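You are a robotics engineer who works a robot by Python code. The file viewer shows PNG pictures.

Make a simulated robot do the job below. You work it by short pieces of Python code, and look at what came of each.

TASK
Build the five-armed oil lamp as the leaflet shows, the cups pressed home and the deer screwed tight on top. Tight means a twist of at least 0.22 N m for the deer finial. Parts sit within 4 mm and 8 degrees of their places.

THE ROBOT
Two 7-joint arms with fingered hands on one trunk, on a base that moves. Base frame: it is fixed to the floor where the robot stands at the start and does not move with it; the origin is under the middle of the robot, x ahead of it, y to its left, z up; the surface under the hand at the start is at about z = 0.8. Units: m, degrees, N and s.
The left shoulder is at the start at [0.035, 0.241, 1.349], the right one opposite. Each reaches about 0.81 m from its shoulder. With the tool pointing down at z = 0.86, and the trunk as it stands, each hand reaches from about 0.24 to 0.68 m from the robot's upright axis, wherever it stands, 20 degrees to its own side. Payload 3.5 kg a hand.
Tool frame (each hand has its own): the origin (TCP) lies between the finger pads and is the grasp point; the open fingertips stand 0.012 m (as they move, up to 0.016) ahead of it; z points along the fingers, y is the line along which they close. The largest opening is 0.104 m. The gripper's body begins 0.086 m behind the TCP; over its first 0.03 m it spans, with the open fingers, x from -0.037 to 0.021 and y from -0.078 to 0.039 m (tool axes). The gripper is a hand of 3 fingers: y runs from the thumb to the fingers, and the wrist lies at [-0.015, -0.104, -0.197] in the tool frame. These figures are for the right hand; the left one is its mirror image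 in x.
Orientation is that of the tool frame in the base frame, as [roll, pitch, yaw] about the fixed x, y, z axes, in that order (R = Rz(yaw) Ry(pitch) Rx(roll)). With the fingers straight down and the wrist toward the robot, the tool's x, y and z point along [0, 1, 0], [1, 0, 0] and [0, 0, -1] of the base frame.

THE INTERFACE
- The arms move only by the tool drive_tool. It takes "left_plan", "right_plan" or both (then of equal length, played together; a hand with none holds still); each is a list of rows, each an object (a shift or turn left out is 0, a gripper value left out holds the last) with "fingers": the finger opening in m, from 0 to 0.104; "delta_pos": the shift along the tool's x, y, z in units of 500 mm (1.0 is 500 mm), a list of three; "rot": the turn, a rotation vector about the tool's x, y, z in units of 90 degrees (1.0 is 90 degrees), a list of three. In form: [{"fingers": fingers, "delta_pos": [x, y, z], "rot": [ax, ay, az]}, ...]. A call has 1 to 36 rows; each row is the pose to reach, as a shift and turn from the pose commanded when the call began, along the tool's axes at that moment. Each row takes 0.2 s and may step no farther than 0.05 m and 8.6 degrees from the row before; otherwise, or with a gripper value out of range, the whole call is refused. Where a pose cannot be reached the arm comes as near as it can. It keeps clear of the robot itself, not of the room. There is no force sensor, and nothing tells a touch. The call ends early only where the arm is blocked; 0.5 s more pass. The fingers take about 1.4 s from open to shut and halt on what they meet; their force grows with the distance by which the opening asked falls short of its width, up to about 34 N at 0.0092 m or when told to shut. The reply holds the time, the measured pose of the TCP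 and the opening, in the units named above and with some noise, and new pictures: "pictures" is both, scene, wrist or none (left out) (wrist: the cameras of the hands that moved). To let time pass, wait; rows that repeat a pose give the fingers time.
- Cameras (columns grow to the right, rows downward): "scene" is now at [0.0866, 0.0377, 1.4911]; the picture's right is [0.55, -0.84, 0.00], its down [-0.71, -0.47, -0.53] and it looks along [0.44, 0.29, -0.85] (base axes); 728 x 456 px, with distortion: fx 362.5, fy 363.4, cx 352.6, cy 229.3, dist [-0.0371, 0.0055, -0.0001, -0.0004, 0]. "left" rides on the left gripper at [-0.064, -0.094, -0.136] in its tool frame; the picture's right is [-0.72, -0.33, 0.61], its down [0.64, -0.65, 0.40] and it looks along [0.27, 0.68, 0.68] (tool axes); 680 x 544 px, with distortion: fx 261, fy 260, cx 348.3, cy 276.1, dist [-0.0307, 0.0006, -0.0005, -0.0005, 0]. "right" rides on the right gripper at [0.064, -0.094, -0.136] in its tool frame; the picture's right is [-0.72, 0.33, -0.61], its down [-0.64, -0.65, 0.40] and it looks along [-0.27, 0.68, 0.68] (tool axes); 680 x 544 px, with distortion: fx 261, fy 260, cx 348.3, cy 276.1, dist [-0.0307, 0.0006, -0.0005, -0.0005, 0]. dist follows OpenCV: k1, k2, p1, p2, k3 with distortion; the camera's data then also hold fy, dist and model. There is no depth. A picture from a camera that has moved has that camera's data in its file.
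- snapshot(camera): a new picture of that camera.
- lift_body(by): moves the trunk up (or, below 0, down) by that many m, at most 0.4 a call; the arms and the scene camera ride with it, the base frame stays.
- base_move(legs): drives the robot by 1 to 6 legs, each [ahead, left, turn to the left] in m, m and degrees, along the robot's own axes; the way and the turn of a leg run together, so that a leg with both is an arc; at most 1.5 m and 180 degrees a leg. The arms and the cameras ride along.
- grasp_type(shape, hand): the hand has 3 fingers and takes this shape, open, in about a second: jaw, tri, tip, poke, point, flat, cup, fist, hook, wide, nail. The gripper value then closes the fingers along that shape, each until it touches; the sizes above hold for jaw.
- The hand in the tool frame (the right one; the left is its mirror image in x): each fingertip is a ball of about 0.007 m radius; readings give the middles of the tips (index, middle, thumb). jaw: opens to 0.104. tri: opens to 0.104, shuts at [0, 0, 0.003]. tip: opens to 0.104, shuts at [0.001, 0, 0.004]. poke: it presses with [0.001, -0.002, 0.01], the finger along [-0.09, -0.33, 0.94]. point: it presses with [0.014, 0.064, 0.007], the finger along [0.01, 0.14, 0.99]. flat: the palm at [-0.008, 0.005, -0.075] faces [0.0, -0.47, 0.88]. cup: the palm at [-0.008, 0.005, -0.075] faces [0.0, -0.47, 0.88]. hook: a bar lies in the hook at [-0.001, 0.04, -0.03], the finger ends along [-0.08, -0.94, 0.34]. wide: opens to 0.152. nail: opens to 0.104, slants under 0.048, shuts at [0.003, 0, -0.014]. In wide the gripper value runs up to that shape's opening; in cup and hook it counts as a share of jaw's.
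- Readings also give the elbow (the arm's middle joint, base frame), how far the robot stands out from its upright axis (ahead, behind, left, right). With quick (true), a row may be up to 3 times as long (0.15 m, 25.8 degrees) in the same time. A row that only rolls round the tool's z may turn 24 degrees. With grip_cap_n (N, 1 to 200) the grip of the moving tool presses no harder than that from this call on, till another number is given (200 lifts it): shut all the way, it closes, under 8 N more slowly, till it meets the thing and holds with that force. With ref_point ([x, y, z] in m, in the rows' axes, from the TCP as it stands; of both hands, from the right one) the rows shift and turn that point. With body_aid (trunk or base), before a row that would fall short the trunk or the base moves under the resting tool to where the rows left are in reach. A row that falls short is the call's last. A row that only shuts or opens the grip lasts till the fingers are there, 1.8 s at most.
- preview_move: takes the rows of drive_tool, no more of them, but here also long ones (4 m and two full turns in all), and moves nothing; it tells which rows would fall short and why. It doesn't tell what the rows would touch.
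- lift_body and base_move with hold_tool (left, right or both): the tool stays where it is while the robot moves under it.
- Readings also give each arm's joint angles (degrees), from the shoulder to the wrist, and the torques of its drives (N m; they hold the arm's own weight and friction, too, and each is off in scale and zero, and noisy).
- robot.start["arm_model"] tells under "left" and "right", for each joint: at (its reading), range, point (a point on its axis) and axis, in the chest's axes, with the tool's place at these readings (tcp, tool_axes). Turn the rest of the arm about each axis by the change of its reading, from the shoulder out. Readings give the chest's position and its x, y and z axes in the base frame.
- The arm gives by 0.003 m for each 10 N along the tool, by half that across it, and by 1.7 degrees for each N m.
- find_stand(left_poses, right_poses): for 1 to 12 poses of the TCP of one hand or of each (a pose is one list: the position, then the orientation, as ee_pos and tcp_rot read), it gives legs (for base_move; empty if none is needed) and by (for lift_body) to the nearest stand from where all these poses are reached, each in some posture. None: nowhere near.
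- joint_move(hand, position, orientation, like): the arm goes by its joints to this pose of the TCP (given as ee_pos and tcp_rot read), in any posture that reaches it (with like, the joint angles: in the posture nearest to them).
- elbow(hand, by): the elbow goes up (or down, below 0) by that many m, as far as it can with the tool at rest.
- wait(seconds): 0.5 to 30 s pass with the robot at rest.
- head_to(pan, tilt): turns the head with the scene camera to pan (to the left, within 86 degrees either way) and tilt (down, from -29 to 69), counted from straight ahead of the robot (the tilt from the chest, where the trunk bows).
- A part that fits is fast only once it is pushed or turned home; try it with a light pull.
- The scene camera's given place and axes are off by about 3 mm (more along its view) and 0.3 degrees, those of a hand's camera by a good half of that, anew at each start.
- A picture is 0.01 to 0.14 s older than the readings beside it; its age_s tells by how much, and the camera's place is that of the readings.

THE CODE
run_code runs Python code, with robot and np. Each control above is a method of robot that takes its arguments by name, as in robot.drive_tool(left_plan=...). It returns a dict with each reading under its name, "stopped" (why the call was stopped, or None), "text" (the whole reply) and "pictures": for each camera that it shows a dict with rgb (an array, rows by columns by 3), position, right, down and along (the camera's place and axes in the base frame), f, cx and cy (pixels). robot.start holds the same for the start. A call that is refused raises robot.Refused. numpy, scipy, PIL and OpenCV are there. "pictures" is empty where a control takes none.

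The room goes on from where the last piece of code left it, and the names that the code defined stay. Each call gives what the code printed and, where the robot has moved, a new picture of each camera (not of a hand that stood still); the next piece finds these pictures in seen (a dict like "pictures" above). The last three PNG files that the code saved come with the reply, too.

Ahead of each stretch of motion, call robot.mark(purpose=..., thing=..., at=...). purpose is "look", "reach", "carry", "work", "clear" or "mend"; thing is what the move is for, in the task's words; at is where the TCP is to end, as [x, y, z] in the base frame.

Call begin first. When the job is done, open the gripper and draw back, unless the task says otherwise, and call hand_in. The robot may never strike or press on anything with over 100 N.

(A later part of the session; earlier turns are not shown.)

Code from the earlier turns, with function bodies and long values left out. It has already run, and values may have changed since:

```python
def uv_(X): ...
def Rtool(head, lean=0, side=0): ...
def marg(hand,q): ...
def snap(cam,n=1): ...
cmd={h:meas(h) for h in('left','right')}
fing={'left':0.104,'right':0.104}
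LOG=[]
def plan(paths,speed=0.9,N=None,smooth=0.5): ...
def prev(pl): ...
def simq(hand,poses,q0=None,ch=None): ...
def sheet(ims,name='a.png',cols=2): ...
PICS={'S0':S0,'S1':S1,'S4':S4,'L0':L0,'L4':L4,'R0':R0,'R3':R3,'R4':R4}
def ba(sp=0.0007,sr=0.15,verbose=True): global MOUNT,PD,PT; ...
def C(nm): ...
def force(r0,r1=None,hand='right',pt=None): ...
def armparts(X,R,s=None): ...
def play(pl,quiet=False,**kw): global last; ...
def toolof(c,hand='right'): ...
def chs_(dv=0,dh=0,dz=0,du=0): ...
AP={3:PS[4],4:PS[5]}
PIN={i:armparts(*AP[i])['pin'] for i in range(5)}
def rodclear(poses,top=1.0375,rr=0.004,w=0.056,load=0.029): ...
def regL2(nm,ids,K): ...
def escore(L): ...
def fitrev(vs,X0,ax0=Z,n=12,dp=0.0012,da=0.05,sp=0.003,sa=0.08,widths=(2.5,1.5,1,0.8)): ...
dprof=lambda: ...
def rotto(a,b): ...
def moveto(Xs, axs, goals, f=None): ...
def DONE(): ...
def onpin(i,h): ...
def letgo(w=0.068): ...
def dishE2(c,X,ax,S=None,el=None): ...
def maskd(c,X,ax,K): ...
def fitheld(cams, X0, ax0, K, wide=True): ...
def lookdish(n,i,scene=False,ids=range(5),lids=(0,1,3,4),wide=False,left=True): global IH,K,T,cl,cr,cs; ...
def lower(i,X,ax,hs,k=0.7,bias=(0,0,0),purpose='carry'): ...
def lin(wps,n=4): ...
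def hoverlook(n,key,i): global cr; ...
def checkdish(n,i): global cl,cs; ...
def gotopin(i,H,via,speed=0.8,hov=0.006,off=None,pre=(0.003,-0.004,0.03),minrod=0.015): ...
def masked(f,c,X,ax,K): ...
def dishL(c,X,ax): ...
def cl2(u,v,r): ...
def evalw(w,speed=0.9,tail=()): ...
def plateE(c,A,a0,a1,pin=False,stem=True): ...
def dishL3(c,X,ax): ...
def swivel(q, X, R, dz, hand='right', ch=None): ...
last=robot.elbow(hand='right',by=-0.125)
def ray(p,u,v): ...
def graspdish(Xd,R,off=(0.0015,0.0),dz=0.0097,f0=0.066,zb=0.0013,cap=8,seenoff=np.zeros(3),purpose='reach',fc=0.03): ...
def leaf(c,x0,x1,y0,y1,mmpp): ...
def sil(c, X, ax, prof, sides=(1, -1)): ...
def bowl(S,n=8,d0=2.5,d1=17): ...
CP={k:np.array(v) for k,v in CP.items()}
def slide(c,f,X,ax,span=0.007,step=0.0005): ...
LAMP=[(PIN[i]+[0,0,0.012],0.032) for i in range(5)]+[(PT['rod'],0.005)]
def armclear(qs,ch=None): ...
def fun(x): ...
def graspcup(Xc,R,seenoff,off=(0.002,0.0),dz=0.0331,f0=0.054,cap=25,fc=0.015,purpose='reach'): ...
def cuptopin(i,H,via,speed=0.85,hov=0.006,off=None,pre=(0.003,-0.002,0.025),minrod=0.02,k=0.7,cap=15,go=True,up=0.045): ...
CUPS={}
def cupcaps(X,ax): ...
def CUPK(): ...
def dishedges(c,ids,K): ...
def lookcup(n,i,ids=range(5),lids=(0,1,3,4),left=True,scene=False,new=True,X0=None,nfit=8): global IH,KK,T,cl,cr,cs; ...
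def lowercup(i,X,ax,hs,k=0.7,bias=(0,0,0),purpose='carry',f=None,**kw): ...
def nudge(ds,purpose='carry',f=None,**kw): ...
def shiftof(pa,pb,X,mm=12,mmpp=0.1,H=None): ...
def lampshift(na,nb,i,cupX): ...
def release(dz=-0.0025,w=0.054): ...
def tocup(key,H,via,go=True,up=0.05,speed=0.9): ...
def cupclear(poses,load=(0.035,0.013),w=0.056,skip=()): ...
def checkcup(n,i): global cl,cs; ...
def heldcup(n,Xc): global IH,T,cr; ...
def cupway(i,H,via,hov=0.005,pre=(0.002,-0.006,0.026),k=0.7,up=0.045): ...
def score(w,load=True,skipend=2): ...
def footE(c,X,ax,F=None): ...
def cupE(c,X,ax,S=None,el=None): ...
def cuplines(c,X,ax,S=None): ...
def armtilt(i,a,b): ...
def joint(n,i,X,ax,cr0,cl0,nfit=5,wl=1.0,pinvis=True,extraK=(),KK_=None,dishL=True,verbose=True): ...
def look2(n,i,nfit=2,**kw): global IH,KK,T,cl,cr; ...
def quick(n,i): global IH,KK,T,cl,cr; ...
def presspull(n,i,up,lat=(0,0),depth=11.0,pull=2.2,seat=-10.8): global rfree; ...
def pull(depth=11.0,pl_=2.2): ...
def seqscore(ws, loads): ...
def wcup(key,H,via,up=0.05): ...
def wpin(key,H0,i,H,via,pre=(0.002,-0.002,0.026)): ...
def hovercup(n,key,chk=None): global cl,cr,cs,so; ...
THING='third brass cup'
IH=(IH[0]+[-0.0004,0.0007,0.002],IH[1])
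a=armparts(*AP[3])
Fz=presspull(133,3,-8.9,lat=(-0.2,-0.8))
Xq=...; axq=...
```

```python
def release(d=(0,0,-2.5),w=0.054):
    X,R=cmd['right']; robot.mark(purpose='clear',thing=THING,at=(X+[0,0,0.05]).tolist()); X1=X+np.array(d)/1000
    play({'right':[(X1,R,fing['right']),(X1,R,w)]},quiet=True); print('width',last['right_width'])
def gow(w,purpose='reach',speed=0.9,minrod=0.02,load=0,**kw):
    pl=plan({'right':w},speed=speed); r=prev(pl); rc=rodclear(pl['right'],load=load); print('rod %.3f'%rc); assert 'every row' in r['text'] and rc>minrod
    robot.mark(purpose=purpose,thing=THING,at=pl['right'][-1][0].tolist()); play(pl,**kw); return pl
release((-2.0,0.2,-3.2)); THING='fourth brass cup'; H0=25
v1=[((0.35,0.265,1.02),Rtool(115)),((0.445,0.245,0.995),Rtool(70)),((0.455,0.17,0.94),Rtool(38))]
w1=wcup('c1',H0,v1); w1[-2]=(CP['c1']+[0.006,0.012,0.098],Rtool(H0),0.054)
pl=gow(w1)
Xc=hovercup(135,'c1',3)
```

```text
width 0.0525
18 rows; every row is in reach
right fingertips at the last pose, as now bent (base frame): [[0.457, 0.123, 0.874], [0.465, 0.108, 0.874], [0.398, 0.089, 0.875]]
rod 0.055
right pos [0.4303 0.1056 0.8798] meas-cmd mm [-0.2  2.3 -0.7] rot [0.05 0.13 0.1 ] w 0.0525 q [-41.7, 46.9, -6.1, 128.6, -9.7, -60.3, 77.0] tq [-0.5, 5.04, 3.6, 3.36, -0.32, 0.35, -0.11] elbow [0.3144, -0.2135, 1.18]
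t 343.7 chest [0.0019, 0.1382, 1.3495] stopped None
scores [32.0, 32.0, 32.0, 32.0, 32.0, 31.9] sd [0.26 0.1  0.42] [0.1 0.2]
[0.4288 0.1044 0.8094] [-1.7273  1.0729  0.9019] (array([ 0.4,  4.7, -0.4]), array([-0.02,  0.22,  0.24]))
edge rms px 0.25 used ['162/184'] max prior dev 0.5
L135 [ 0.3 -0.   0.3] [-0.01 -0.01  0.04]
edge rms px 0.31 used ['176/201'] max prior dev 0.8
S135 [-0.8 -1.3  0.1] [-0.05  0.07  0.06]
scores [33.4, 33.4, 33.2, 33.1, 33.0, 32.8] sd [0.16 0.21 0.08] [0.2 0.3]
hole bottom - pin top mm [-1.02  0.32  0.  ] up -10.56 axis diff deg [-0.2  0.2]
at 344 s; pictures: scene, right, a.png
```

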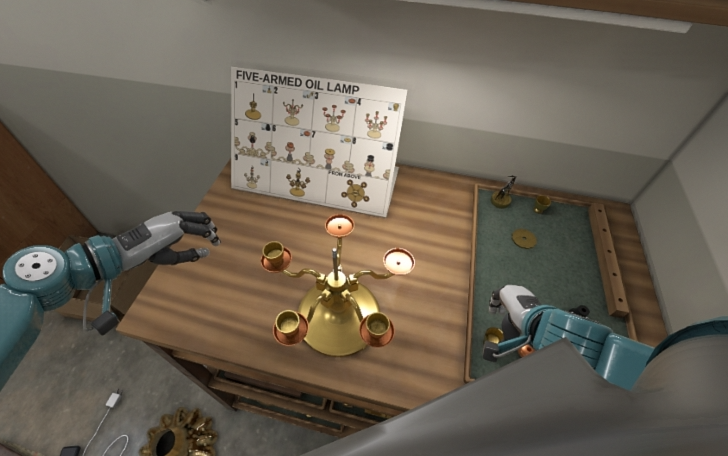

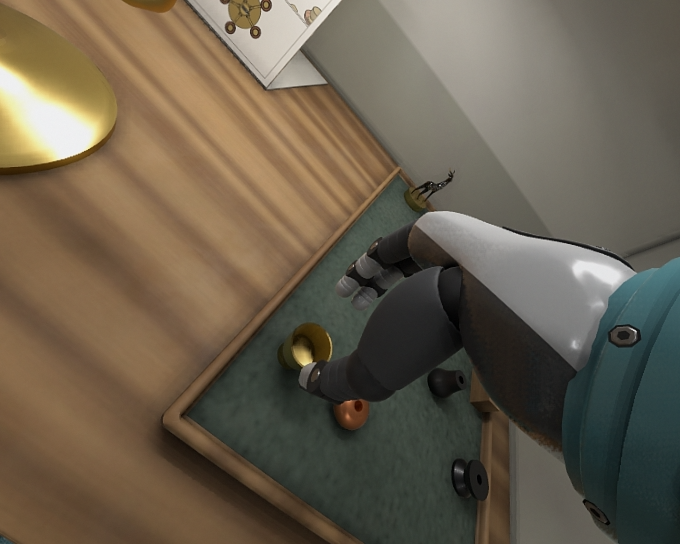

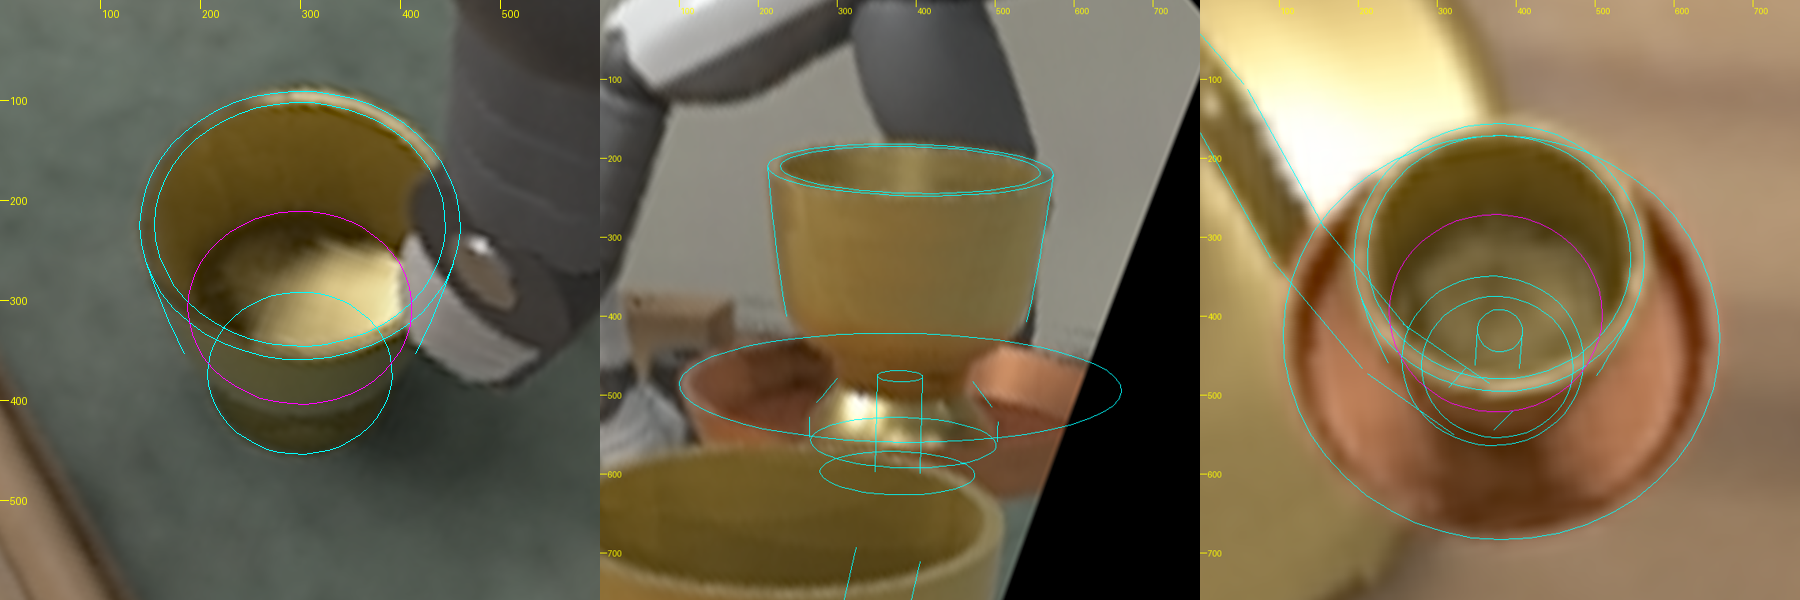

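```python
graspcup(Xc,Rtool(H0),np.array([-0.0007,0.003,-0.002]),off=(0.0022,0.0003),cap=20)
heldcup(136,Xc)
IH=(IH[0]+[-0.0004,0.0007,0.002],IH[1])
via=[((0.46,0.19,0.95),Rtool(H0+5)),((0.448,0.27,1.014),Rtool(44))]
print(score(cupway(2,48,via,pre=(0.001,-0.002,0.026))))
pl=cuptopin(2,48,via,go=False,pre=(0.001,-0.002,0.026),hov=0.003,off=np.array([-0.001,0.002,-0.003])); print(np.array([p[0] for p in pl['right']]).round(3))
```

```text
right pos [0.4285 0.1039 0.8426] meas-cmd mm [-0.4  0.4 -1.9] rot [0.01 0.22 0.1 ] w 0.0257 q [-38.7, 42.7, -9.6, 121.0, -13.6, -55.2, 76.9] tq [-0.81, 5.34, 3.8, 3.75, -0.36, 0.43, -0.06] elbow [0.301, -0.2022, 1.16]
t 346.2 chest [0.002, 0.1382, 1.3494] stopped None
[[0.0074, 0.0183, 0.0032], [-0.0123, 0.0201, 0.0042], [-0.0003, -0.0184, 0.0023]] [ 0.3363 -0.0652 -1.2911]
(array([ 1.4,  1.7, -2.1]), array([0.01, 0.09, 0.18]))
scores [18.6, 17.5, 17.4, 17.3, 17.3, 15.2, 9.2, 7.4] sd [0.61 0.22 0.82] [0.4 0.4]
[0.4309 0.1027 0.8093] [ 2.1291 -1.6941 -0.132 ] [ 0.433 -0.432]
in hand [-2.6 -0.4 33.1] [-0.5  0.1]
{'n': 10, 'marg': np.float64(9.3), 'q2': 51, 'v': np.float64(-0.301), 'rod': np.float64(0.091), 'cups': np.float64(0.023), 'end': array([ 10.,  41., -29., 131.,  13., -87.,  51.])}
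10 rows; every row is in reach
right fingertips at the last pose, as now bent (base frame): [[0.416, 0.327, 0.992], [0.432, 0.316, 0.99], [0.397, 0.295, 0.992]]
rod clear 0.091 arm clear 0.171 end [ 10.  41. -29. 131.  13. -86.  51.] [ 0.3586 -0.1736  1.1176] marg 9.354531363871985
[[0.429 0.104 0.854]
 [0.431 0.109 0.879]
 [0.439 0.133 0.909]
 [0.45  0.164 0.932]
 [0.456 0.195 0.955]
 [0.454 0.226 0.979]
 [0.448 0.257 1.002]
 [0.429 0.289 1.015]
 [0.414 0.305 1.005]
 [0.411 0.309 0.997]]
at 346 s; pictures: scene, right, a.png
```

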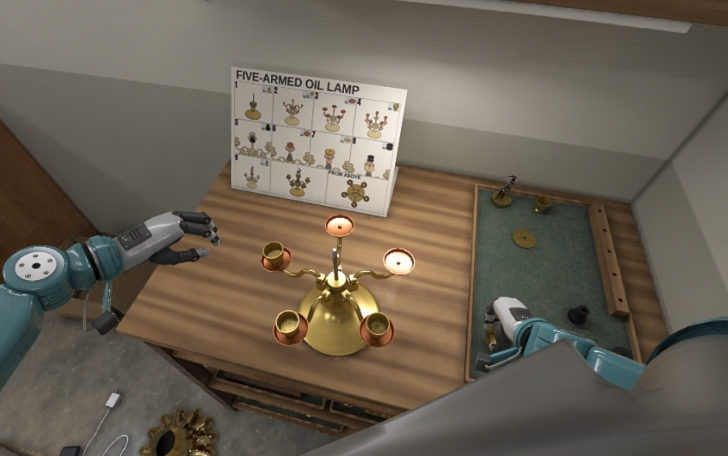

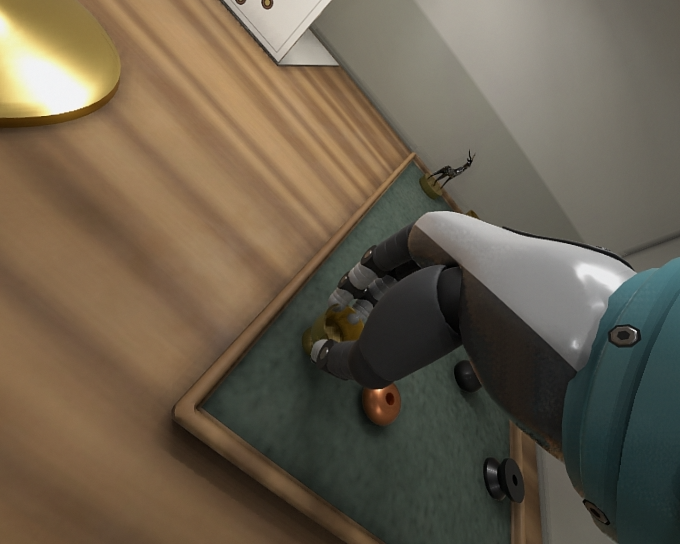

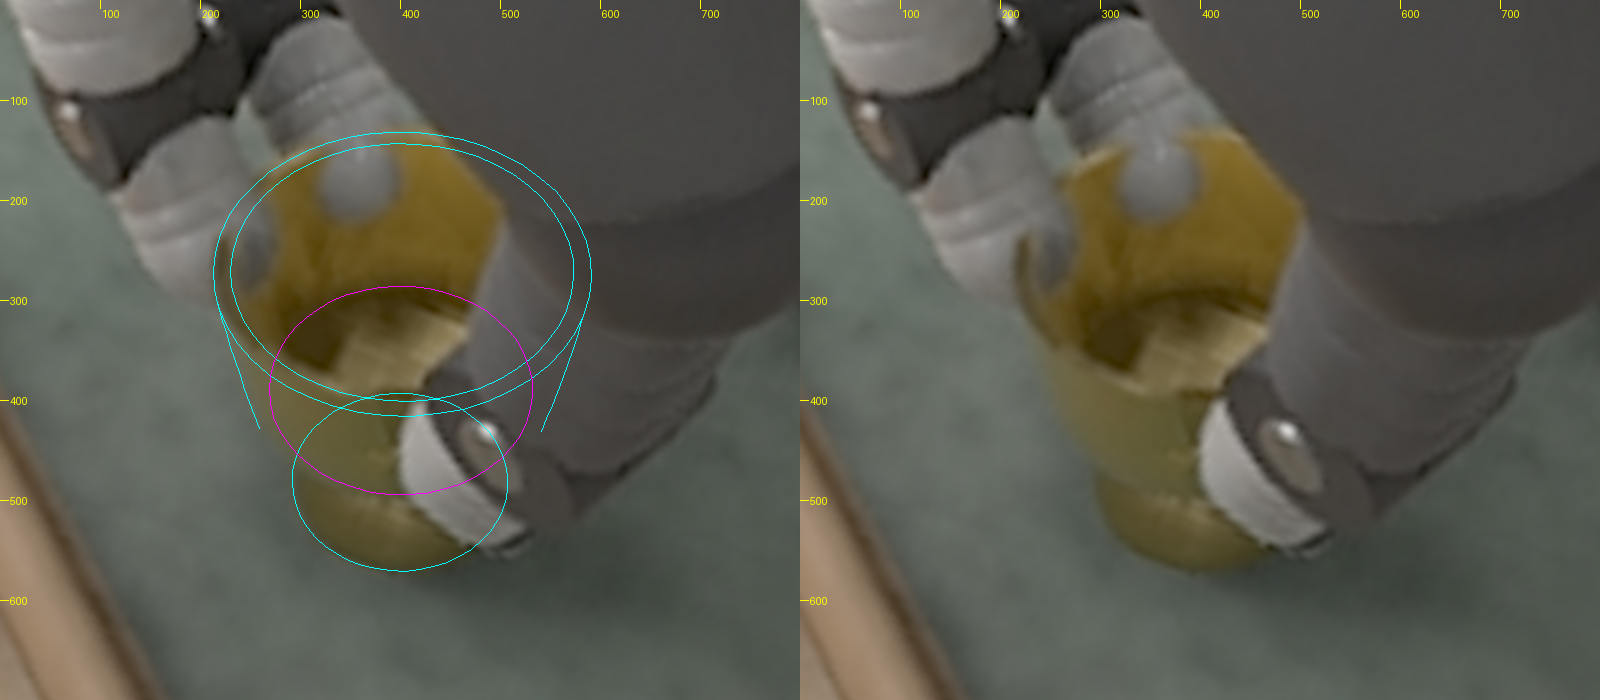

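```python
pl=cuptopin(2,48,via,pre=(0.001,-0.002,0.028),hov=0.003,off=np.array([-0.001,0.002,-0.003]),cap=20,speed=0.75)
Xq,axq=look2(137,2)
```

```text
11 rows; every row is in reach
right fingertips at the last pose, as now bent (base frame): [[0.416, 0.327, 0.992], [0.432, 0.316, 0.99], [0.397, 0.295, 0.992]]
rod clear 0.091 arm clear 0.171 end [ 10.  41. -29. 131.  13. -86.  51.] [ 0.3585 -0.1735  1.1175] marg 9.291334601149998
right pos [0.4106 0.3104 0.9956] meas-cmd mm [ 0.   1.1 -0.9] rot [ 0.08  0.41 -0.09] w 0.0255 q [9.3, 40.2, -27.7, 130.4, 12.8, -86.2, 50.2] tq [5.9, 4.86, 4.89, 3.46, -0.37, 0.78, -0.02] elbow [0.3916, -0.0468, 1.1162]
t 348.8 chest [0.0022, 0.1397, 1.3511] stopped None
[[0.0052, 0.0176, 0.0038], [-0.0112, 0.0201, 0.0039], [0.0001, -0.0199, 0.0027]]
edge rms px 0.31 used ['247/318'] max prior dev 0.6
R137 [-0.9 -0.9 -0.1] [-0.05  0.   -0.05]
edge rms px 0.24 used ['161/184'] max prior dev 0.7
L137 [ 0.2 -0.   0.4] [-0.    0.01  0.07]
by hand: hole bottom - pin top mm [ 2.89  0.64 -0.04] up 2.66 axis diff deg [0.1 0.5]
scores [25.2, 25.2, 24.5, 24.3, 23.2, 22.9] sd [0.14 0.2  0.15] [0.3 0.4]
hole bottom - pin top mm [ 2.91  0.23 -0.05] up 2.43 axis diff deg [2.2 1.4]
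score 29.42 cup-pin [2.75 0.28] up 2.66 tilt [1.9 1.3] pin moved [ 0.1   0.02 -0.2 ] dish [ 0.52 -0.03 -0.13]
score 29.15 cup-pin [ 2.7  -0.06] up 2.43 tilt [2.4 2. ] pin moved [ 0.1   0.02 -0.2 ] dish [ 0.53 -0.04 -0.11]
sd [0.17 0.2  0.19] camR [-0.2  0.1  0. ] [ 0.02  0.04 -0.02]
seen-cmd (array([ 2. ,  2.8, -3.5]), array([-0.11,  0.2 , -0.04])) in hand [-3.1 -0.1 35.2] [-1.5  2.1]
at 349 s; pictures: scene, right, a.png
```

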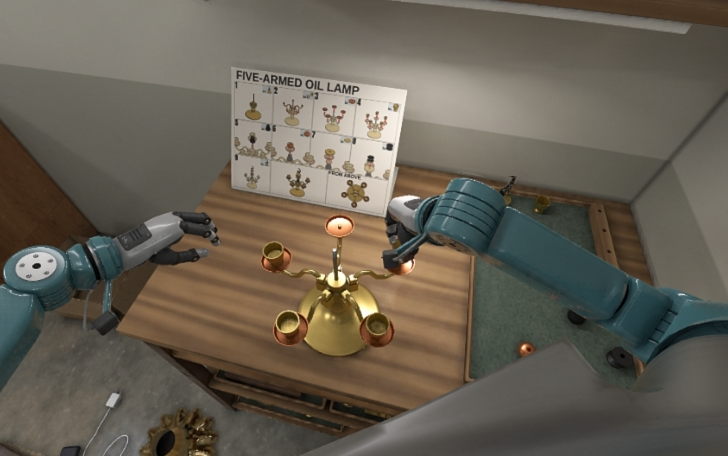

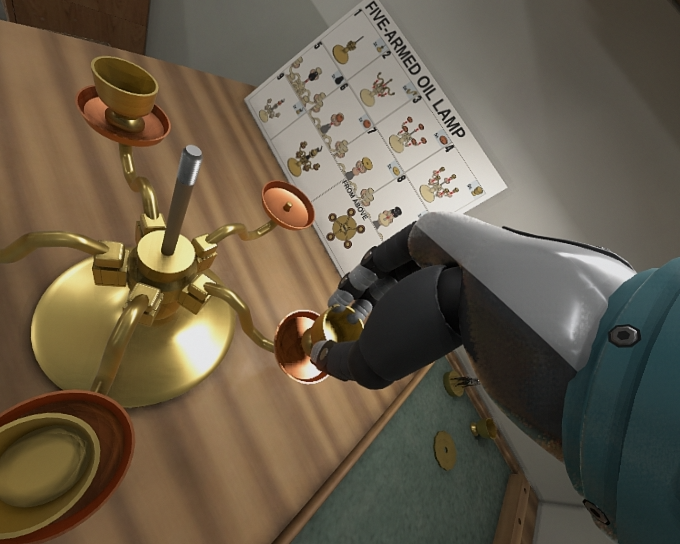

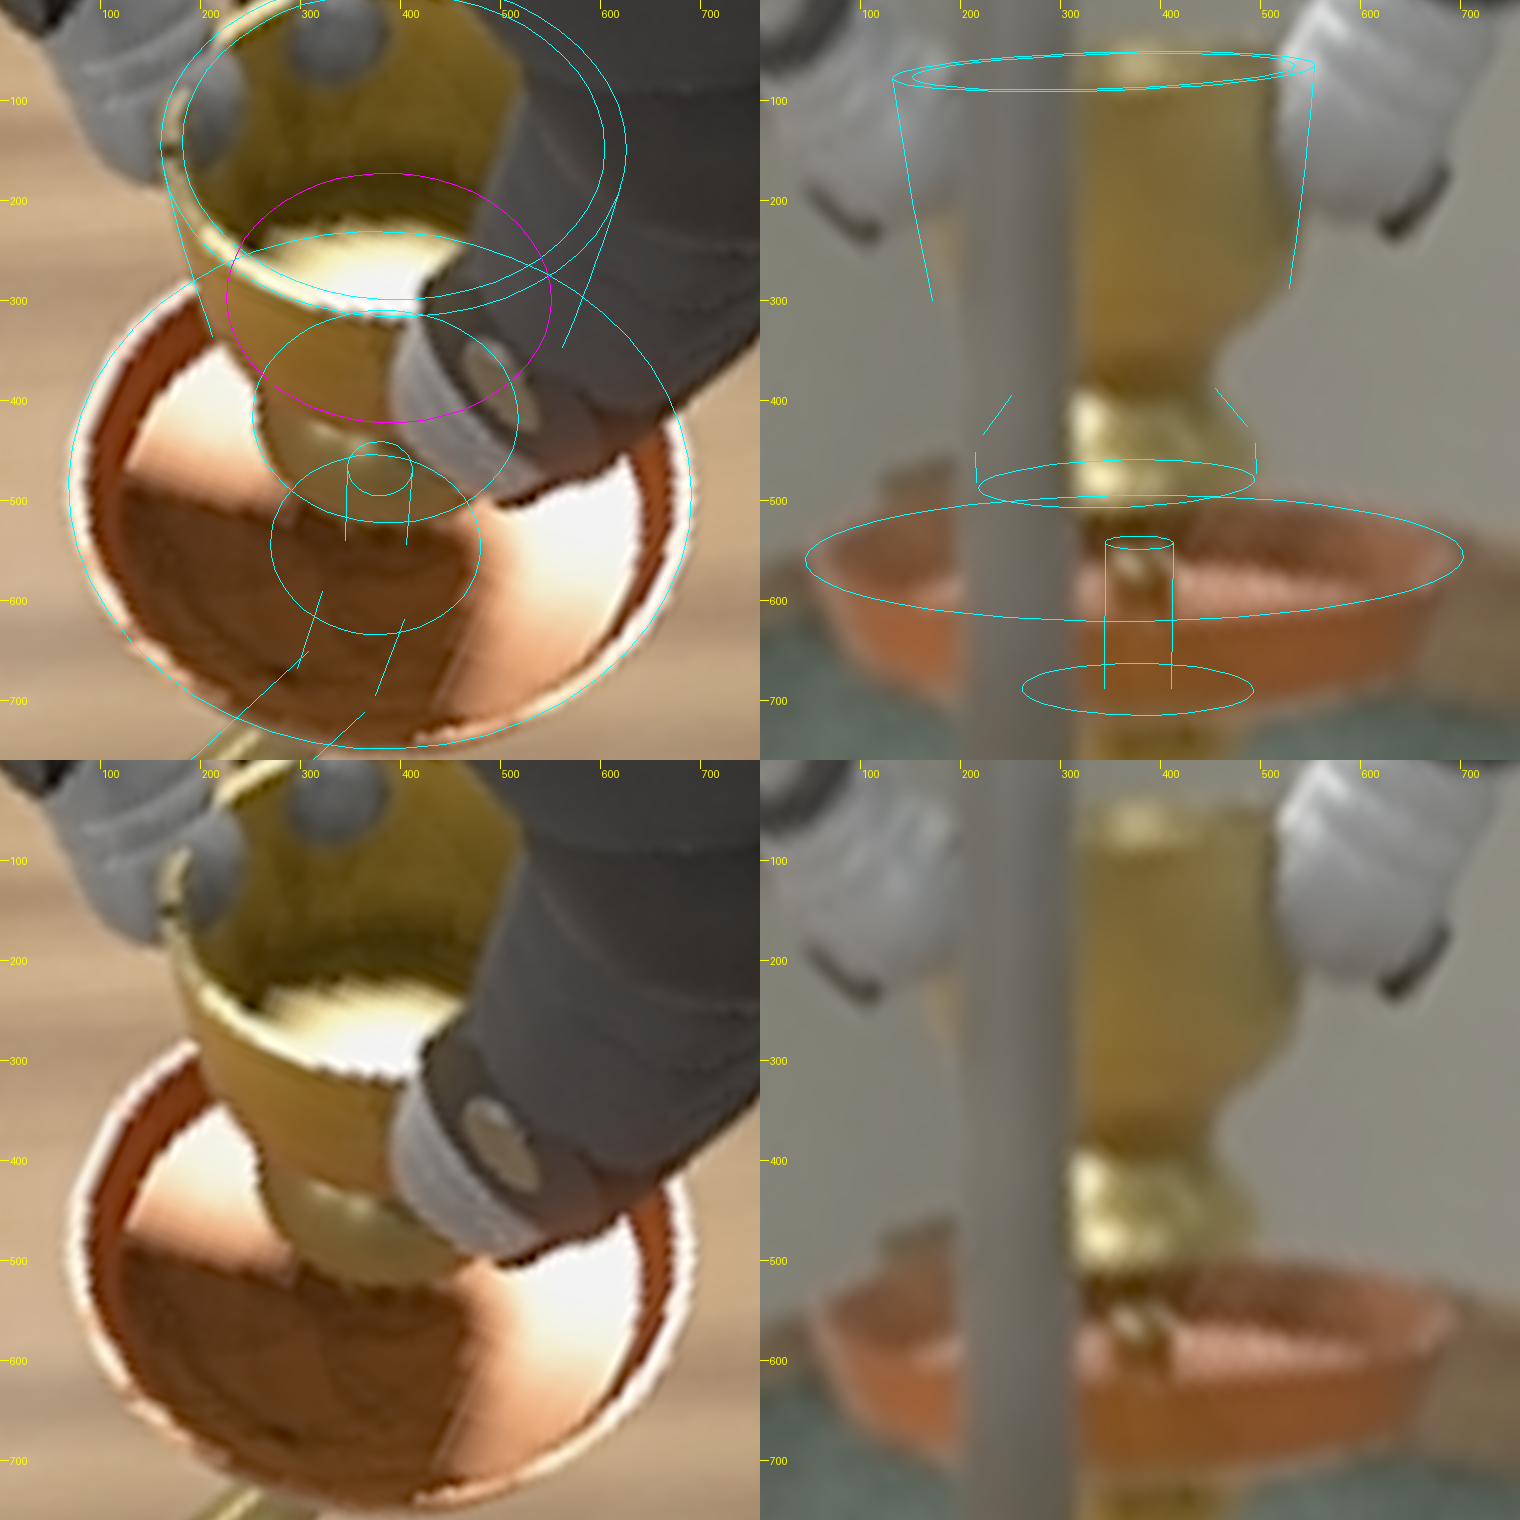

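```python
for j,(cm,r) in enumerate(LOG):
    X=cm['right'][0]
    for i in (1,2):
        if np.linalg.norm(X[:2]-PIN[i][:2])<0.012 and X[2]>0.94: print(j,i,r['time'],X,((np.array(r['right_ee_pos'])-X)*1000).round(1) if 'right_ee_pos' in r else list(r)[:6])
for n in range(84,112):
    nm='R%d'%n
    if nm in PICS:
        X,R=toolof(C(nm))
        for i in (1,2):
            if np.linalg.norm(X[:2]-PIN[i][:2])<0.012: print(nm,i,X,nm in PD)
```

```text
94 1 221.2 [0.4219 0.4448 0.9769] [-0.2  0.5 -2. ]
95 1 222.5 [0.4186 0.4461 0.9655] [-0.8 -0.6 -2. ]
96 1 223.5 [0.4186 0.4462 0.9542] [ 0.1  0.1 -1.1]
97 1 225.1 [0.4186 0.4462 0.9542] [ 0.2  0.3 -1.6]
115 2 272.8 [0.4101 0.3101 0.9764] [-0.2 -0.4 -3.5]
119 2 282.9 [0.4088 0.3099 0.9768] [-1.7  0.9 -1.8]
120 2 284.0 [0.41   0.309  0.9669] [-1.   0.8 -1.9]
121 2 285.0 [0.409  0.3105 0.964 ] [-1.1 -0.2 -2.2]
122 2 286.1 [0.4084 0.311  0.9555] [-0.9 -0.5 -2.5]
123 2 287.5 [0.4084 0.311  0.9555] [-1.  -0.4 -2.4]
152 2 348.8 [0.4106 0.3093 0.9965] [ 0.   1.1 -0.9]
R90 1 [0.4232 0.4472 0.9745] True
R91 1 [0.4189 0.4484 0.9628] True
R92 1 [0.4195 0.449  0.9525] True
R105 2 [0.4106 0.3114 0.9722] True
R108 2 [0.4079 0.3126 0.9742] True
R109 2 [0.41   0.3106 0.9637] True
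R110 2 [0.4096 0.3118 0.9605] True
R111 2 [0.4094 0.3125 0.9515] True
at 349 s; pictures: none, as the robot has not moved
```

```python
a=armparts(*AP[2]); Xq=a['pin']+a['ax']*0.0026+[0.0018,-0.0004,0]; axq=a['ax']+np.radians([1.6,1.2,0]); axq/=np.linalg.norm(axq)
rfree=last
lowercup(2,Xq,axq,[1.6,-0.6,-2.8,-4.6])
Xq,axq=look2(138,2,nfit=1)
```

```text
right pos [0.4068 0.3103 0.9862] meas-cmd mm [-1.1  1.  -3. ] rot [ 0.1   0.09 -0.07] w 0.0255 q [7.5, 39.9, -28.9, 130.6, 9.2, -84.3, 51.0] tq [5.26, 5.19, 4.83, 3.45, -0.3, 0.78, -0.11] elbow [0.3894, -0.0533, 1.1108]
t 350.1 chest [0.0022, 0.1396, 1.3511] stopped None
force [0.1701 0.1753 0.2687] [[0.0052, 0.0176, 0.0038], [-0.0112, 0.0201, 0.0039], [0.0001, -0.0199, 0.0027]]
edge rms px 0.30 used ['244/321'] max prior dev 0.8
R138 [-0.3 -0.2  1.2] [-0.08 -0.07 -0.03]
edge rms px 0.24 used ['161/184'] max prior dev 0.5
L138 [ 0.3 -0.   0.4] [-0.    0.    0.03]
by hand: hole bottom - pin top mm [-0.46  0.16  0.01] up -5.04 axis diff deg [0.8 0.3]
scores [32.8, 32.7, 32.7, 31.6, 30.3, 28.5] sd [0.14 0.18 0.14] [0.2 0.4]
hole bottom - pin top mm [-1.02 -0.37  0.01] up -4.56 axis diff deg [1.3 1.1]
score 30.21 cup-pin [-1.31 -0.47] up -4.17 tilt [1.2 1.4] pin moved [ 0.17  0.05 -0.32] dish [ 0.46 -0.07  0.09]
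sd [0.17 0.2  0.19] camR [-0.1  0.1  0.1] [ 0.01  0.01 -0.01]
seen-cmd (array([ 0.6,  2.3, -3.8]), array([-0.05,  0.09, -0.06])) in hand [-2.9 -1.2 34.5] [-1.3  3.1]
at 350 s; pictures: scene, right, a.png
```

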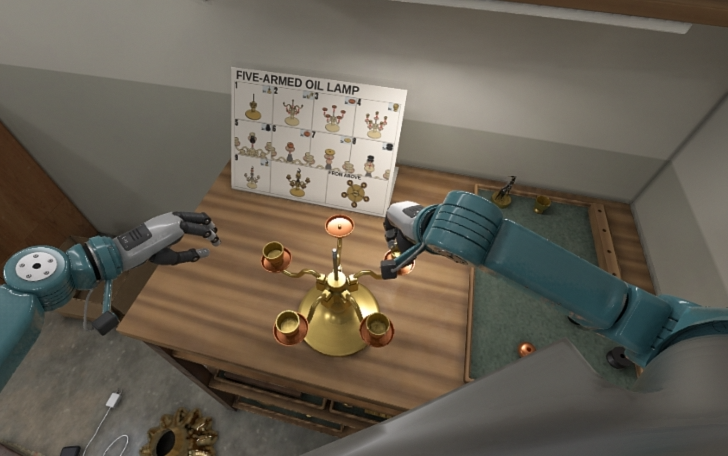

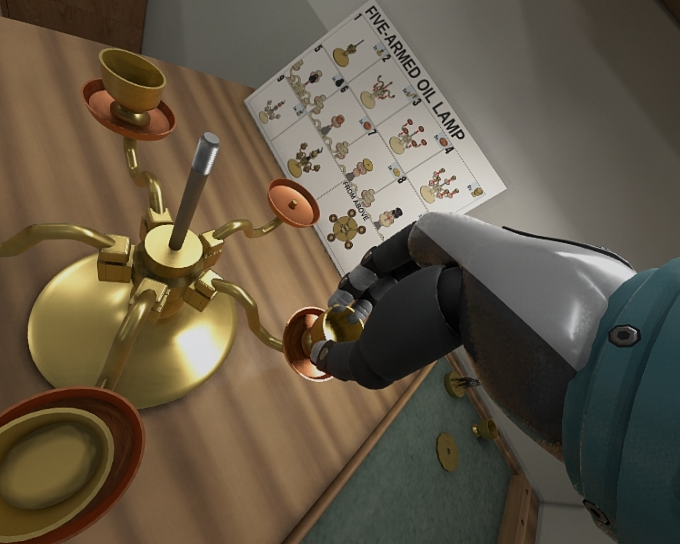

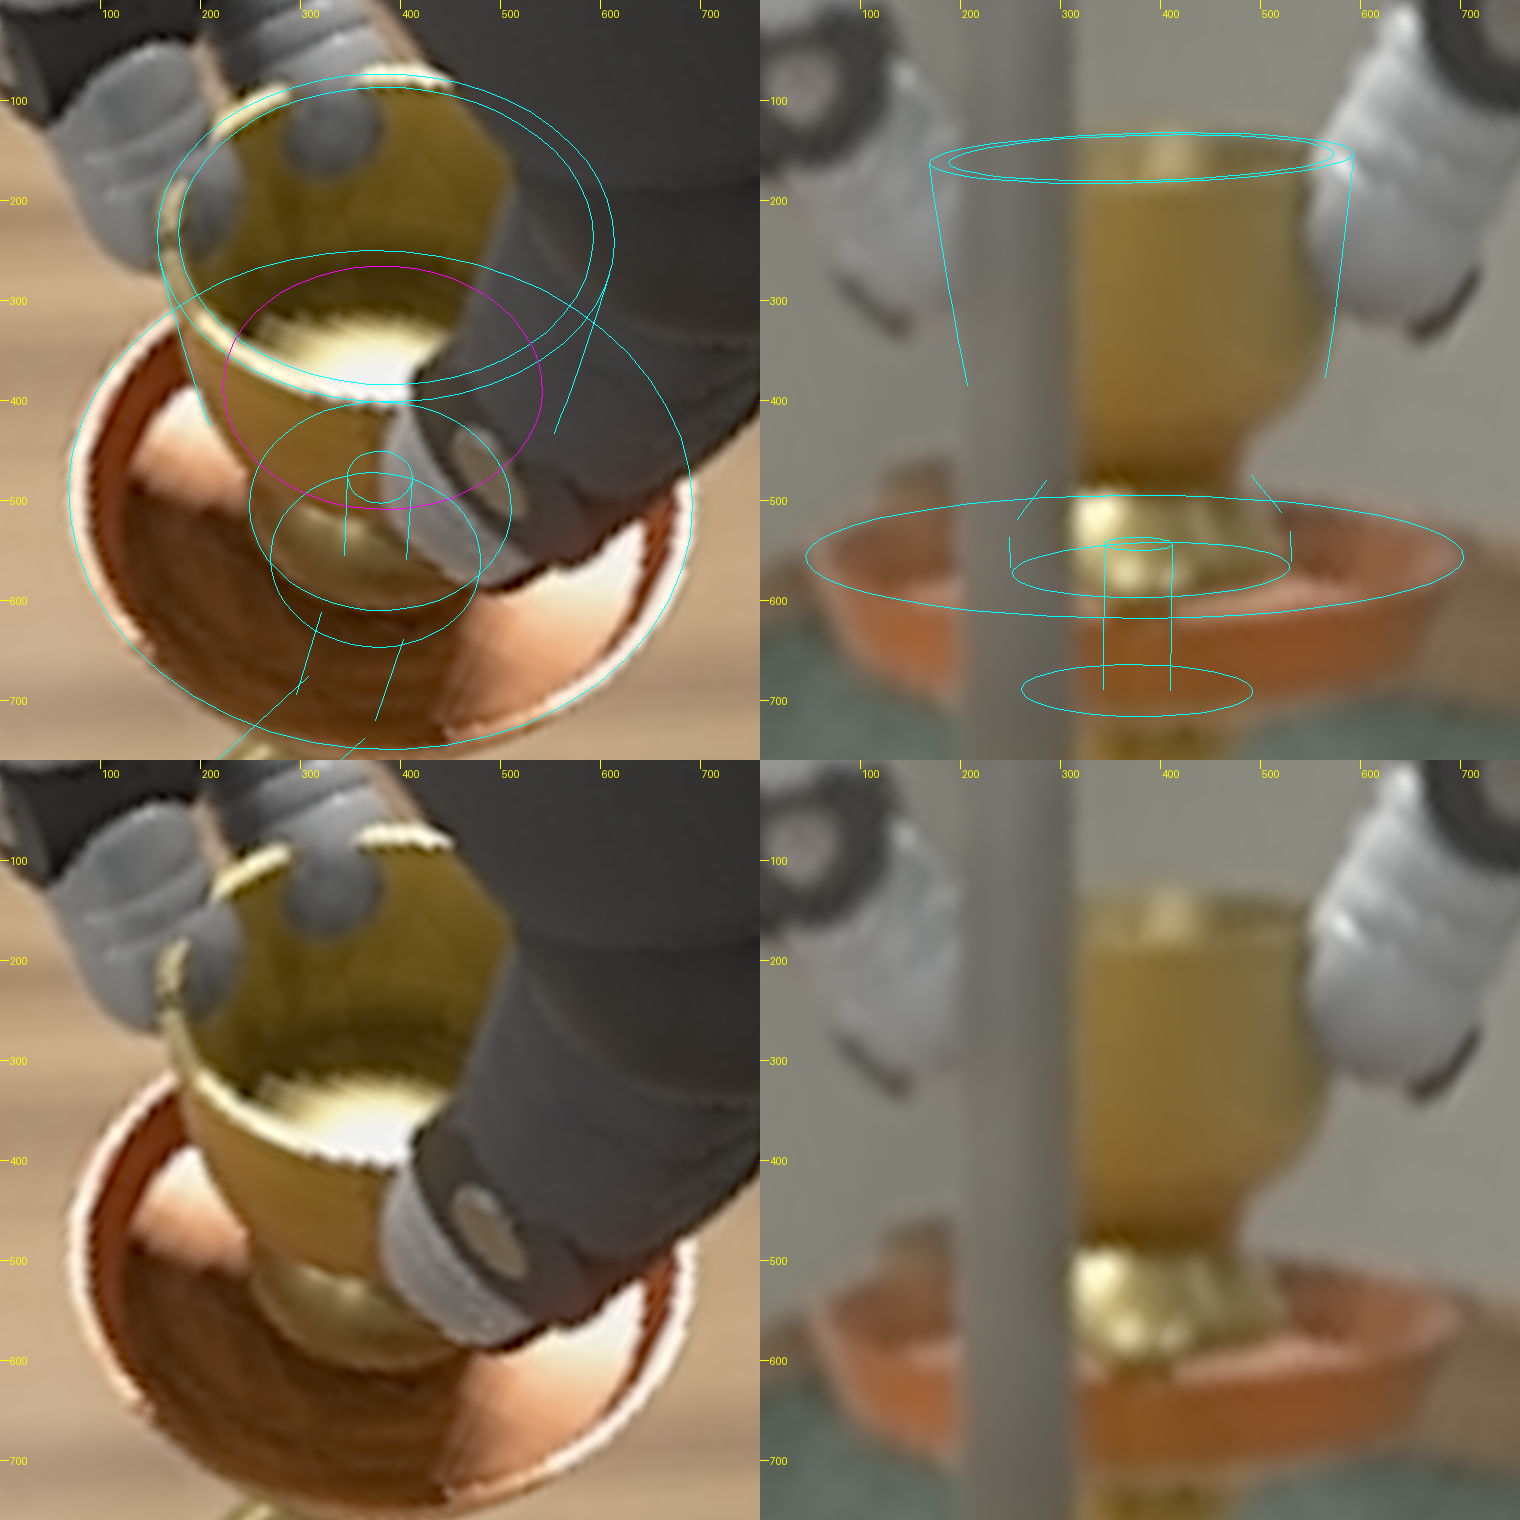

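```python
r1=last
a=armparts(*AP[2]); Xq=a['pin']+a['ax']*-0.0047+[-0.0005,-0.0001,0]
lowercup(2,Xq,axq,[-5.8,-7.5,-9.0]); F=force(r1)[0]; PICS['L139']=snap('left',4); PICS['R139']=snap('right',4)
if F[2]<3:
    Fz=presspull(140,2,-9.0,lat=(0.2,0))
    if Fz>11: pull(); Xq,axq=quick(141,2); lampshift(139,140,2,Xq); lampshift(139,141,2,Xq)
```

```text
right pos [0.4068 0.309  0.9823] meas-cmd mm [-0.9  0.1 -2.6] rot [-0.08  0.   -0.24] w 0.0256 q [6.3, 39.9, -29.5, 130.6, 6.8, -82.8, 51.6] tq [5.01, 4.43, 4.51, 3.44, -0.46, 0.65, -0.05] elbow [0.3817, -0.0562, 1.1094]
t 351.0 chest [0.0022, 0.1397, 1.3511] stopped None
force [-0.5146  0.2389  0.1012] [[0.0052, 0.0176, 0.0038], [-0.0112, 0.0201, 0.0039], [-0.0008, -0.0205, 0.0031]]
right pos [0.4088 0.3097 0.9762] meas-cmd mm [0.9 0.8 4.1] rot [ 0.35 -0.12 -0.25] w 0.0227 q [6.1, 40.5, -30.4, 129.5, 6.0, -80.9, 52.7] tq [0.6, 4.53, 1.59, -0.15, 0.42, -0.31, -0.2] elbow [0.3858, -0.0586, 1.1144]
t 352.2 chest [0.0018, 0.1391, 1.3498] stopped None
force [-0.4175 -0.1764 12.1962] vs free [-0.4175 -0.1764 12.1962] [[0.0034, 0.0162, 0.0028], [-0.0117, 0.019, 0.003], [-0.0007, -0.02, 0.0019]]
right pos [0.4042 0.3084 0.9817] meas-cmd mm [-3.7 -0.5 -3.6] rot [-0.09  0.14 -0.04] w 0.0224 q [6.6, 40.4, -30.2, 130.5, 7.1, -82.6, 52.4] tq [6.68, 6.22, 6.16, 3.7, -1.35, -0.01, -0.23] elbow [0.3839, -0.0577, 1.1136]
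t 353.1 chest [0.003, 0.1395, 1.3494] stopped None
force [ -2.5136   4.7197 -17.3168] vs free [-2.8825  4.537  -4.9648] [[0.0034, 0.0162, 0.0028], [-0.0117, 0.019, 0.003], [-0.0007, -0.0183, 0.0031]]
edge rms px 0.34 used ['215/322'] max prior dev 1.7
R141 [0.4 0.4 1.5] [-0.15 -0.18 -0.2 ]
edge rms px 0.23 used ['158/184'] max prior dev 0.4
L141 [0.  0.3 0.2] [ 0.01 -0.01  0.04]
by hand: hole bottom - pin top mm [-3.08 -0.67  0.04] up -9.21 axis diff deg [0.7 0.7]
scores [22.8, 22.8, 22.7, 21.6, 21.3, 21.1, 19.5, 19.4] sd [0.16 0.19 0.17] [0.3 0.4]
hole bottom - pin top mm [-0.75 -1.15 -0.01] up -9.26 axis diff deg [-0.1  0.1]
seen-cmd (array([-1.6,  2.2, -4.5]), array([-0.35,  0.34,  0.16])) in hand [-5.  -0.  34.6] [-1.1  2.1]
139 -> 140 rod (-0.3, -0.1, 0.97) hub (-0.3, 0.1, 0.98) dish front (-0.3, -1.8, 0.96) cup rim (-1.5, -3.3, 0.9) pin3 (-0.3, 0.1, 0.99) wall (-0.8, 0.0, 0.98)
139 -> 141 rod (0.3, 0.2, 0.95) hub (0.1, 0.1, 0.99) dish front (0.8, 1.0, 0.94) cup rim (0.7, -0.2, 0.92) pin3 (0.0, 0.0, 1.0) wall (0.6, 0.2, 0.98)
at 353 s; pictures: scene, right, a.png
```

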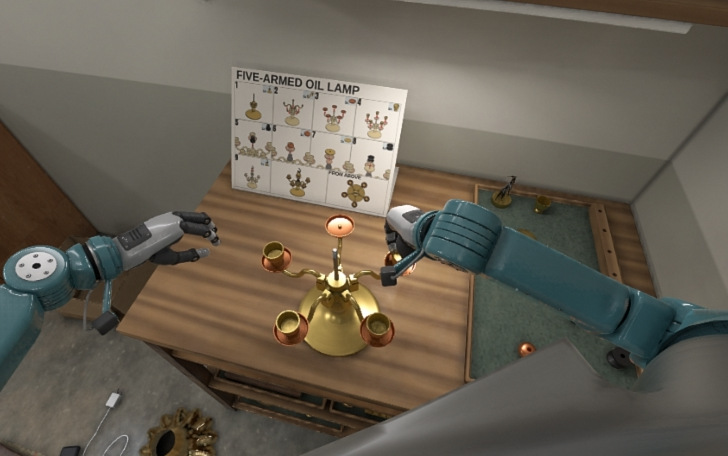

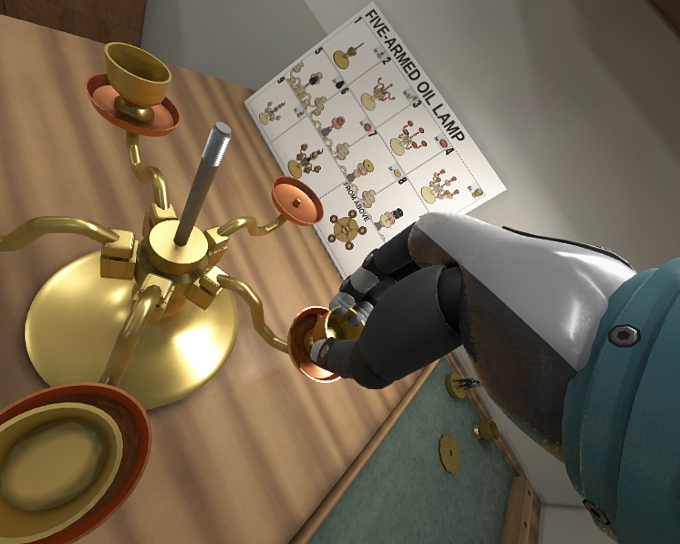

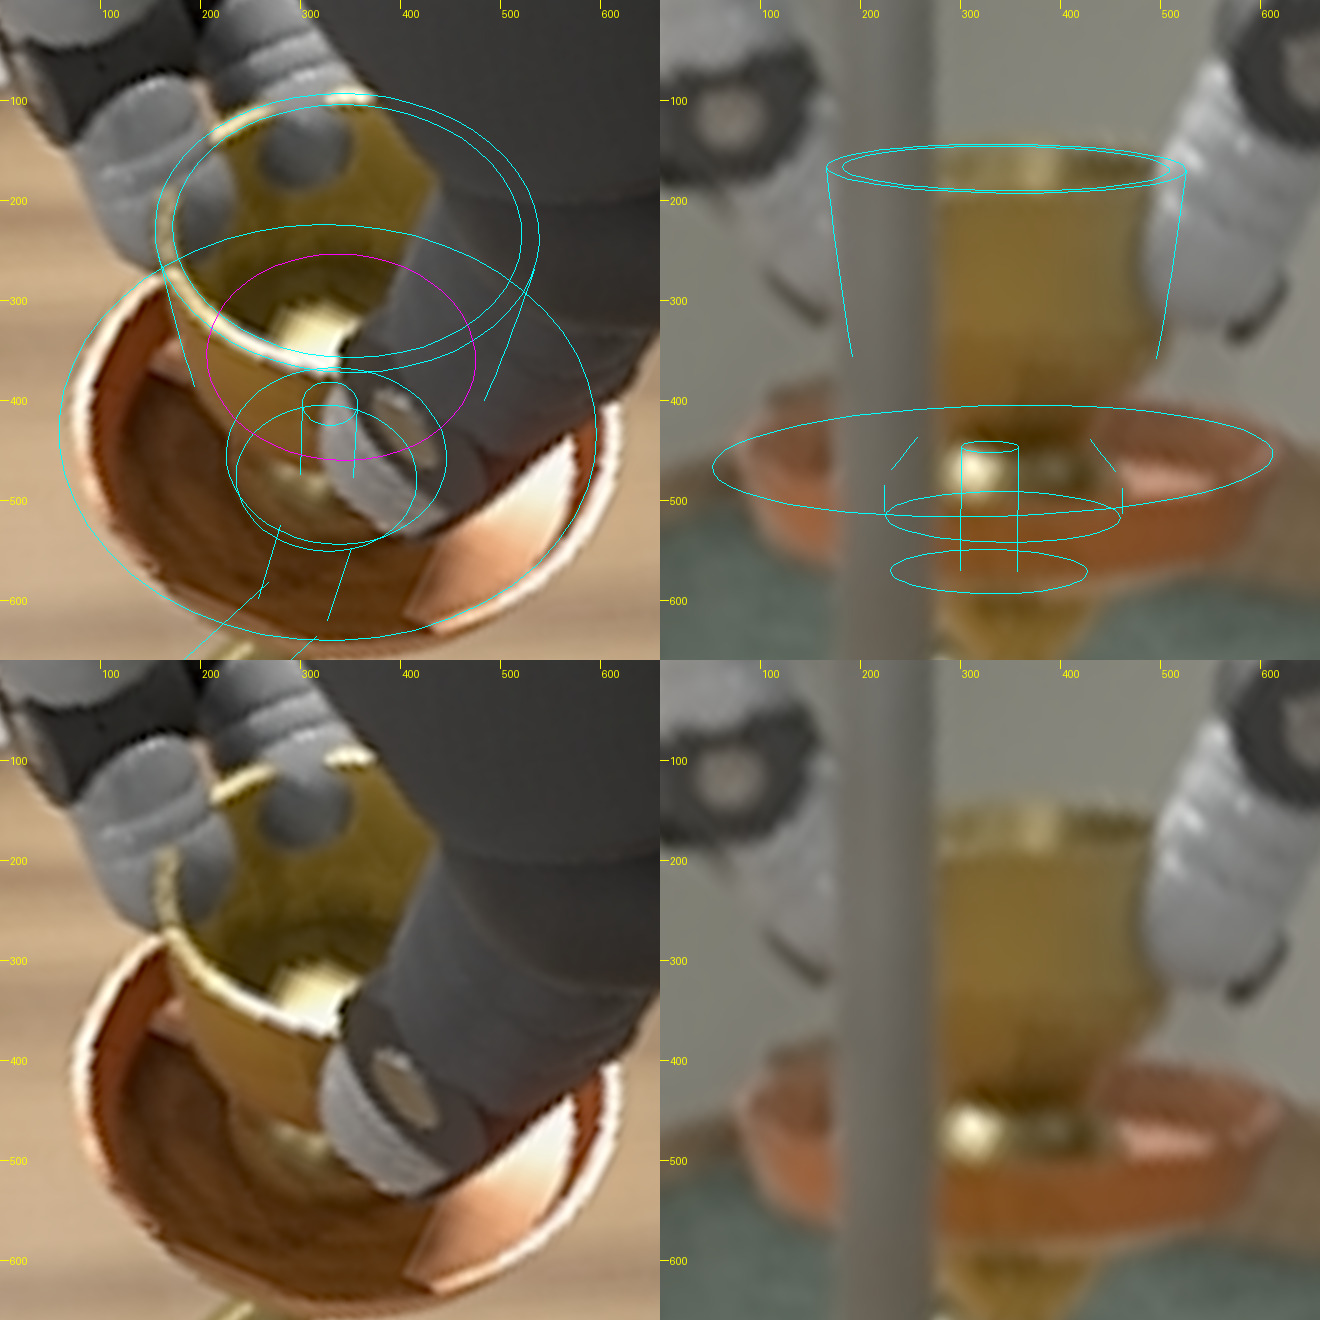

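```python
CUPS[2]=(PIN[2]-armparts(*AP[2])['ax']*0.0108,armparts(*AP[2])['ax'])
print(LAMP[:3])
print([ (r['time'],r['chest position']) for cm,r in LOG if abs(r['chest position'][2]-1.35)>0.02][:12])
w1=[(cmd['right'][0]+[0,0,0.05],cmd['right'][1],0.054),(np.array([0.52,0.25,1.025]),Rtool(36),0.054),(np.array([0.72,0.135,1.01]),Rtool(14),0.054)]
print(seqscore([w1],[0]))
p=plan({'right':w1})['right']; q0=simq('right',p)[-1][0]
for dz in(-0.10,-0.12,-0.14):
  for H in(5,12,20):
    ch=chs_(dz=dz); ps=lin([(np.array([0.72,0.135,1.01+dz]),Rtool(14)),(CP['c5']+[0,0,0.072],Rtool(H)),(CP['c5']+[0,0,0.033],Rtool(H))],5); qq=simq('right',ps,q0,ch)
    print(dz,H,qq[-1][0].round(0),'err %.4f'%max(q[1] for q in qq),'marg %.1f'%min(marg('right',q[0]) for q in qq),'elbow',uv_(qq[-1][2]))
```

```text
[(array([0.2969, 0.4978, 0.9668]), 0.032), (array([0.4228, 0.4457, 0.9671]), 0.032), (array([0.4117, 0.31  , 0.9674]), 0.032)]
[(95.8, [0.0213, 0.1647, 1.2007]), (96.9, [0.0213, 0.1647, 1.2007]), (98.4, [0.0214, 0.1648, 1.2007]), (99.5, [0.0215, 0.1647, 1.2007]), (100.3, [0.0214, 0.1647, 1.2004]), (127.5, [0.0213, 0.1655, 1.1992]), (129.6, [0.0208, 0.1656, 1.1992]), (131.9, [0.0214, 0.1659, 1.2004]), (141.2, [-0.003, 0.1322, 1.4201]), (141.9, [-0.0031, 0.1322, 1.4201]), (143.1, [-0.0022, 0.1326, 1.4203]), (145.1, [-0.0021, 0.1329, 1.4202])]
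[{'n': 12, 'marg': 8.7, 'err': 0.0, 'q2': 61, 'v': -0.26, 'rod': 0.092, 'cups': 0.046, 'end': [0.0, 61.0, 5.0, 93.0, 36.0, -66.0, 46.0]}]
-0.1 5 [ 34.  50. -10.  43.  31. -49.  29.] err 0.0000 marg 41.4 elbow [ 0.4408 -0.1625  1.0944]
-0.1 12 [ 34.  51. -10.  42.  38. -46.  17.] err 0.0000 marg 40.0 elbow [ 0.4406 -0.1669  1.0972]
-0.1 20 [ 35.  51. -10.  39.  47. -44.   2.] err 0.0000 marg 36.7 elbow [ 0.443  -0.1678  1.1017]
-0.12 5 [ 33.  52. -10.  48.  32. -52.  30.] err 0.0000 marg 46.2 elbow [ 0.4388 -0.1725  1.0787]
-0.12 12 [ 32.  53. -10.  47.  38. -50.  19.] err 0.0000 marg 45.0 elbow [ 0.4381 -0.1772  1.0815]
-0.12 20 [ 33.  53. -10.  44.  47. -47.   6.] err 0.0000 marg 42.1 elbow [ 0.4397 -0.1791  1.0856]
-0.14 5 [ 32.  53.  -9.  52.  32. -56.  31.] err 0.0000 marg 49.8 elbow [ 0.4377 -0.1809  1.0639]
-0.14 12 [ 31.  54.  -9.  51.  39. -53.  21.] err 0.0000 marg 49.1 elbow [ 0.4367 -0.1859  1.0668]
-0.14 20 [ 32.  55.  -9.  48.  47. -50.   8.] err 0.0000 marg 46.4 elbow [ 0.4378 -0.1882  1.0708]
at 353 s; pictures: none, as the robot has not moved
```

```python
release((0.6,0.6,-1.6)); THING='fifth brass cup'; H0=12
X5=CP['c5']+[0,0,0.072]
w1=[(cmd['right'][0]+[0,0,0.048],cmd['right'][1],0.054),(np.array([0.53,0.245,1.02]),Rtool(36),0.054),(X5+[0,0,0.095],Rtool(H0),0.054)]
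print(seqscore([w1],[0]))
pl=gow(w1)
PICS['R142']=snap('right',5); PICS['L142']=snap('left',5); PICS['S142']=snap('scene',5)
ims=checkcup(142,2); sheet(ims,'a.png',2)
```

```text
width 0.0531
[{'n': 14, 'marg': 9.2, 'err': 0.0, 'q2': 59, 'v': -0.251, 'rod': 0.092, 'cups': 0.044, 'end': [32.0, 54.0, -10.0, 50.0, 39.0, -52.0, 20.0]}]
14 rows; every row is in reach
right fingertips at the last pose, as now bent (base frame): [[0.858, 0.129, 0.97], [0.862, 0.112, 0.97], [0.792, 0.108, 0.971]]
rod 0.092
right pos [0.8267 0.1167 0.9739] meas-cmd mm [-0.6  1.  -1.6] rot [ 0.06 -0.29  0.  ] w 0.0533 q [31.0, 53.5, -8.4, 50.1, 38.0, -51.7, 20.6] tq [8.15, 11.59, 4.73, 3.12, -0.12, 0.81, -0.02] elbow [0.4713, -0.0304, 1.2048]
t 358.0 chest [0.002, 0.1393, 1.3506] stopped None
edge rms px 0.25 used ['158/184'] max prior dev 0.5
L142 [ 0.3 -0.2  0.4] [-0.04  0.01  0.03]
edge rms px 0.27 used ['177/201'] max prior dev 0.9
S142 [-0.7 -1.3  0.1] [-0.07  0.06  0.1 ]
scores [28.5, 28.4, 28.3, 28.3, 28.2, 28.2] sd [0.26 0.24 0.17] [0.4 0.5]
hole bottom - pin top mm [-0.16  0.39  0.01] up -10.49 axis diff deg [-1.9 -2.2]
at 358 s; pictures: scene, right, a.png
```

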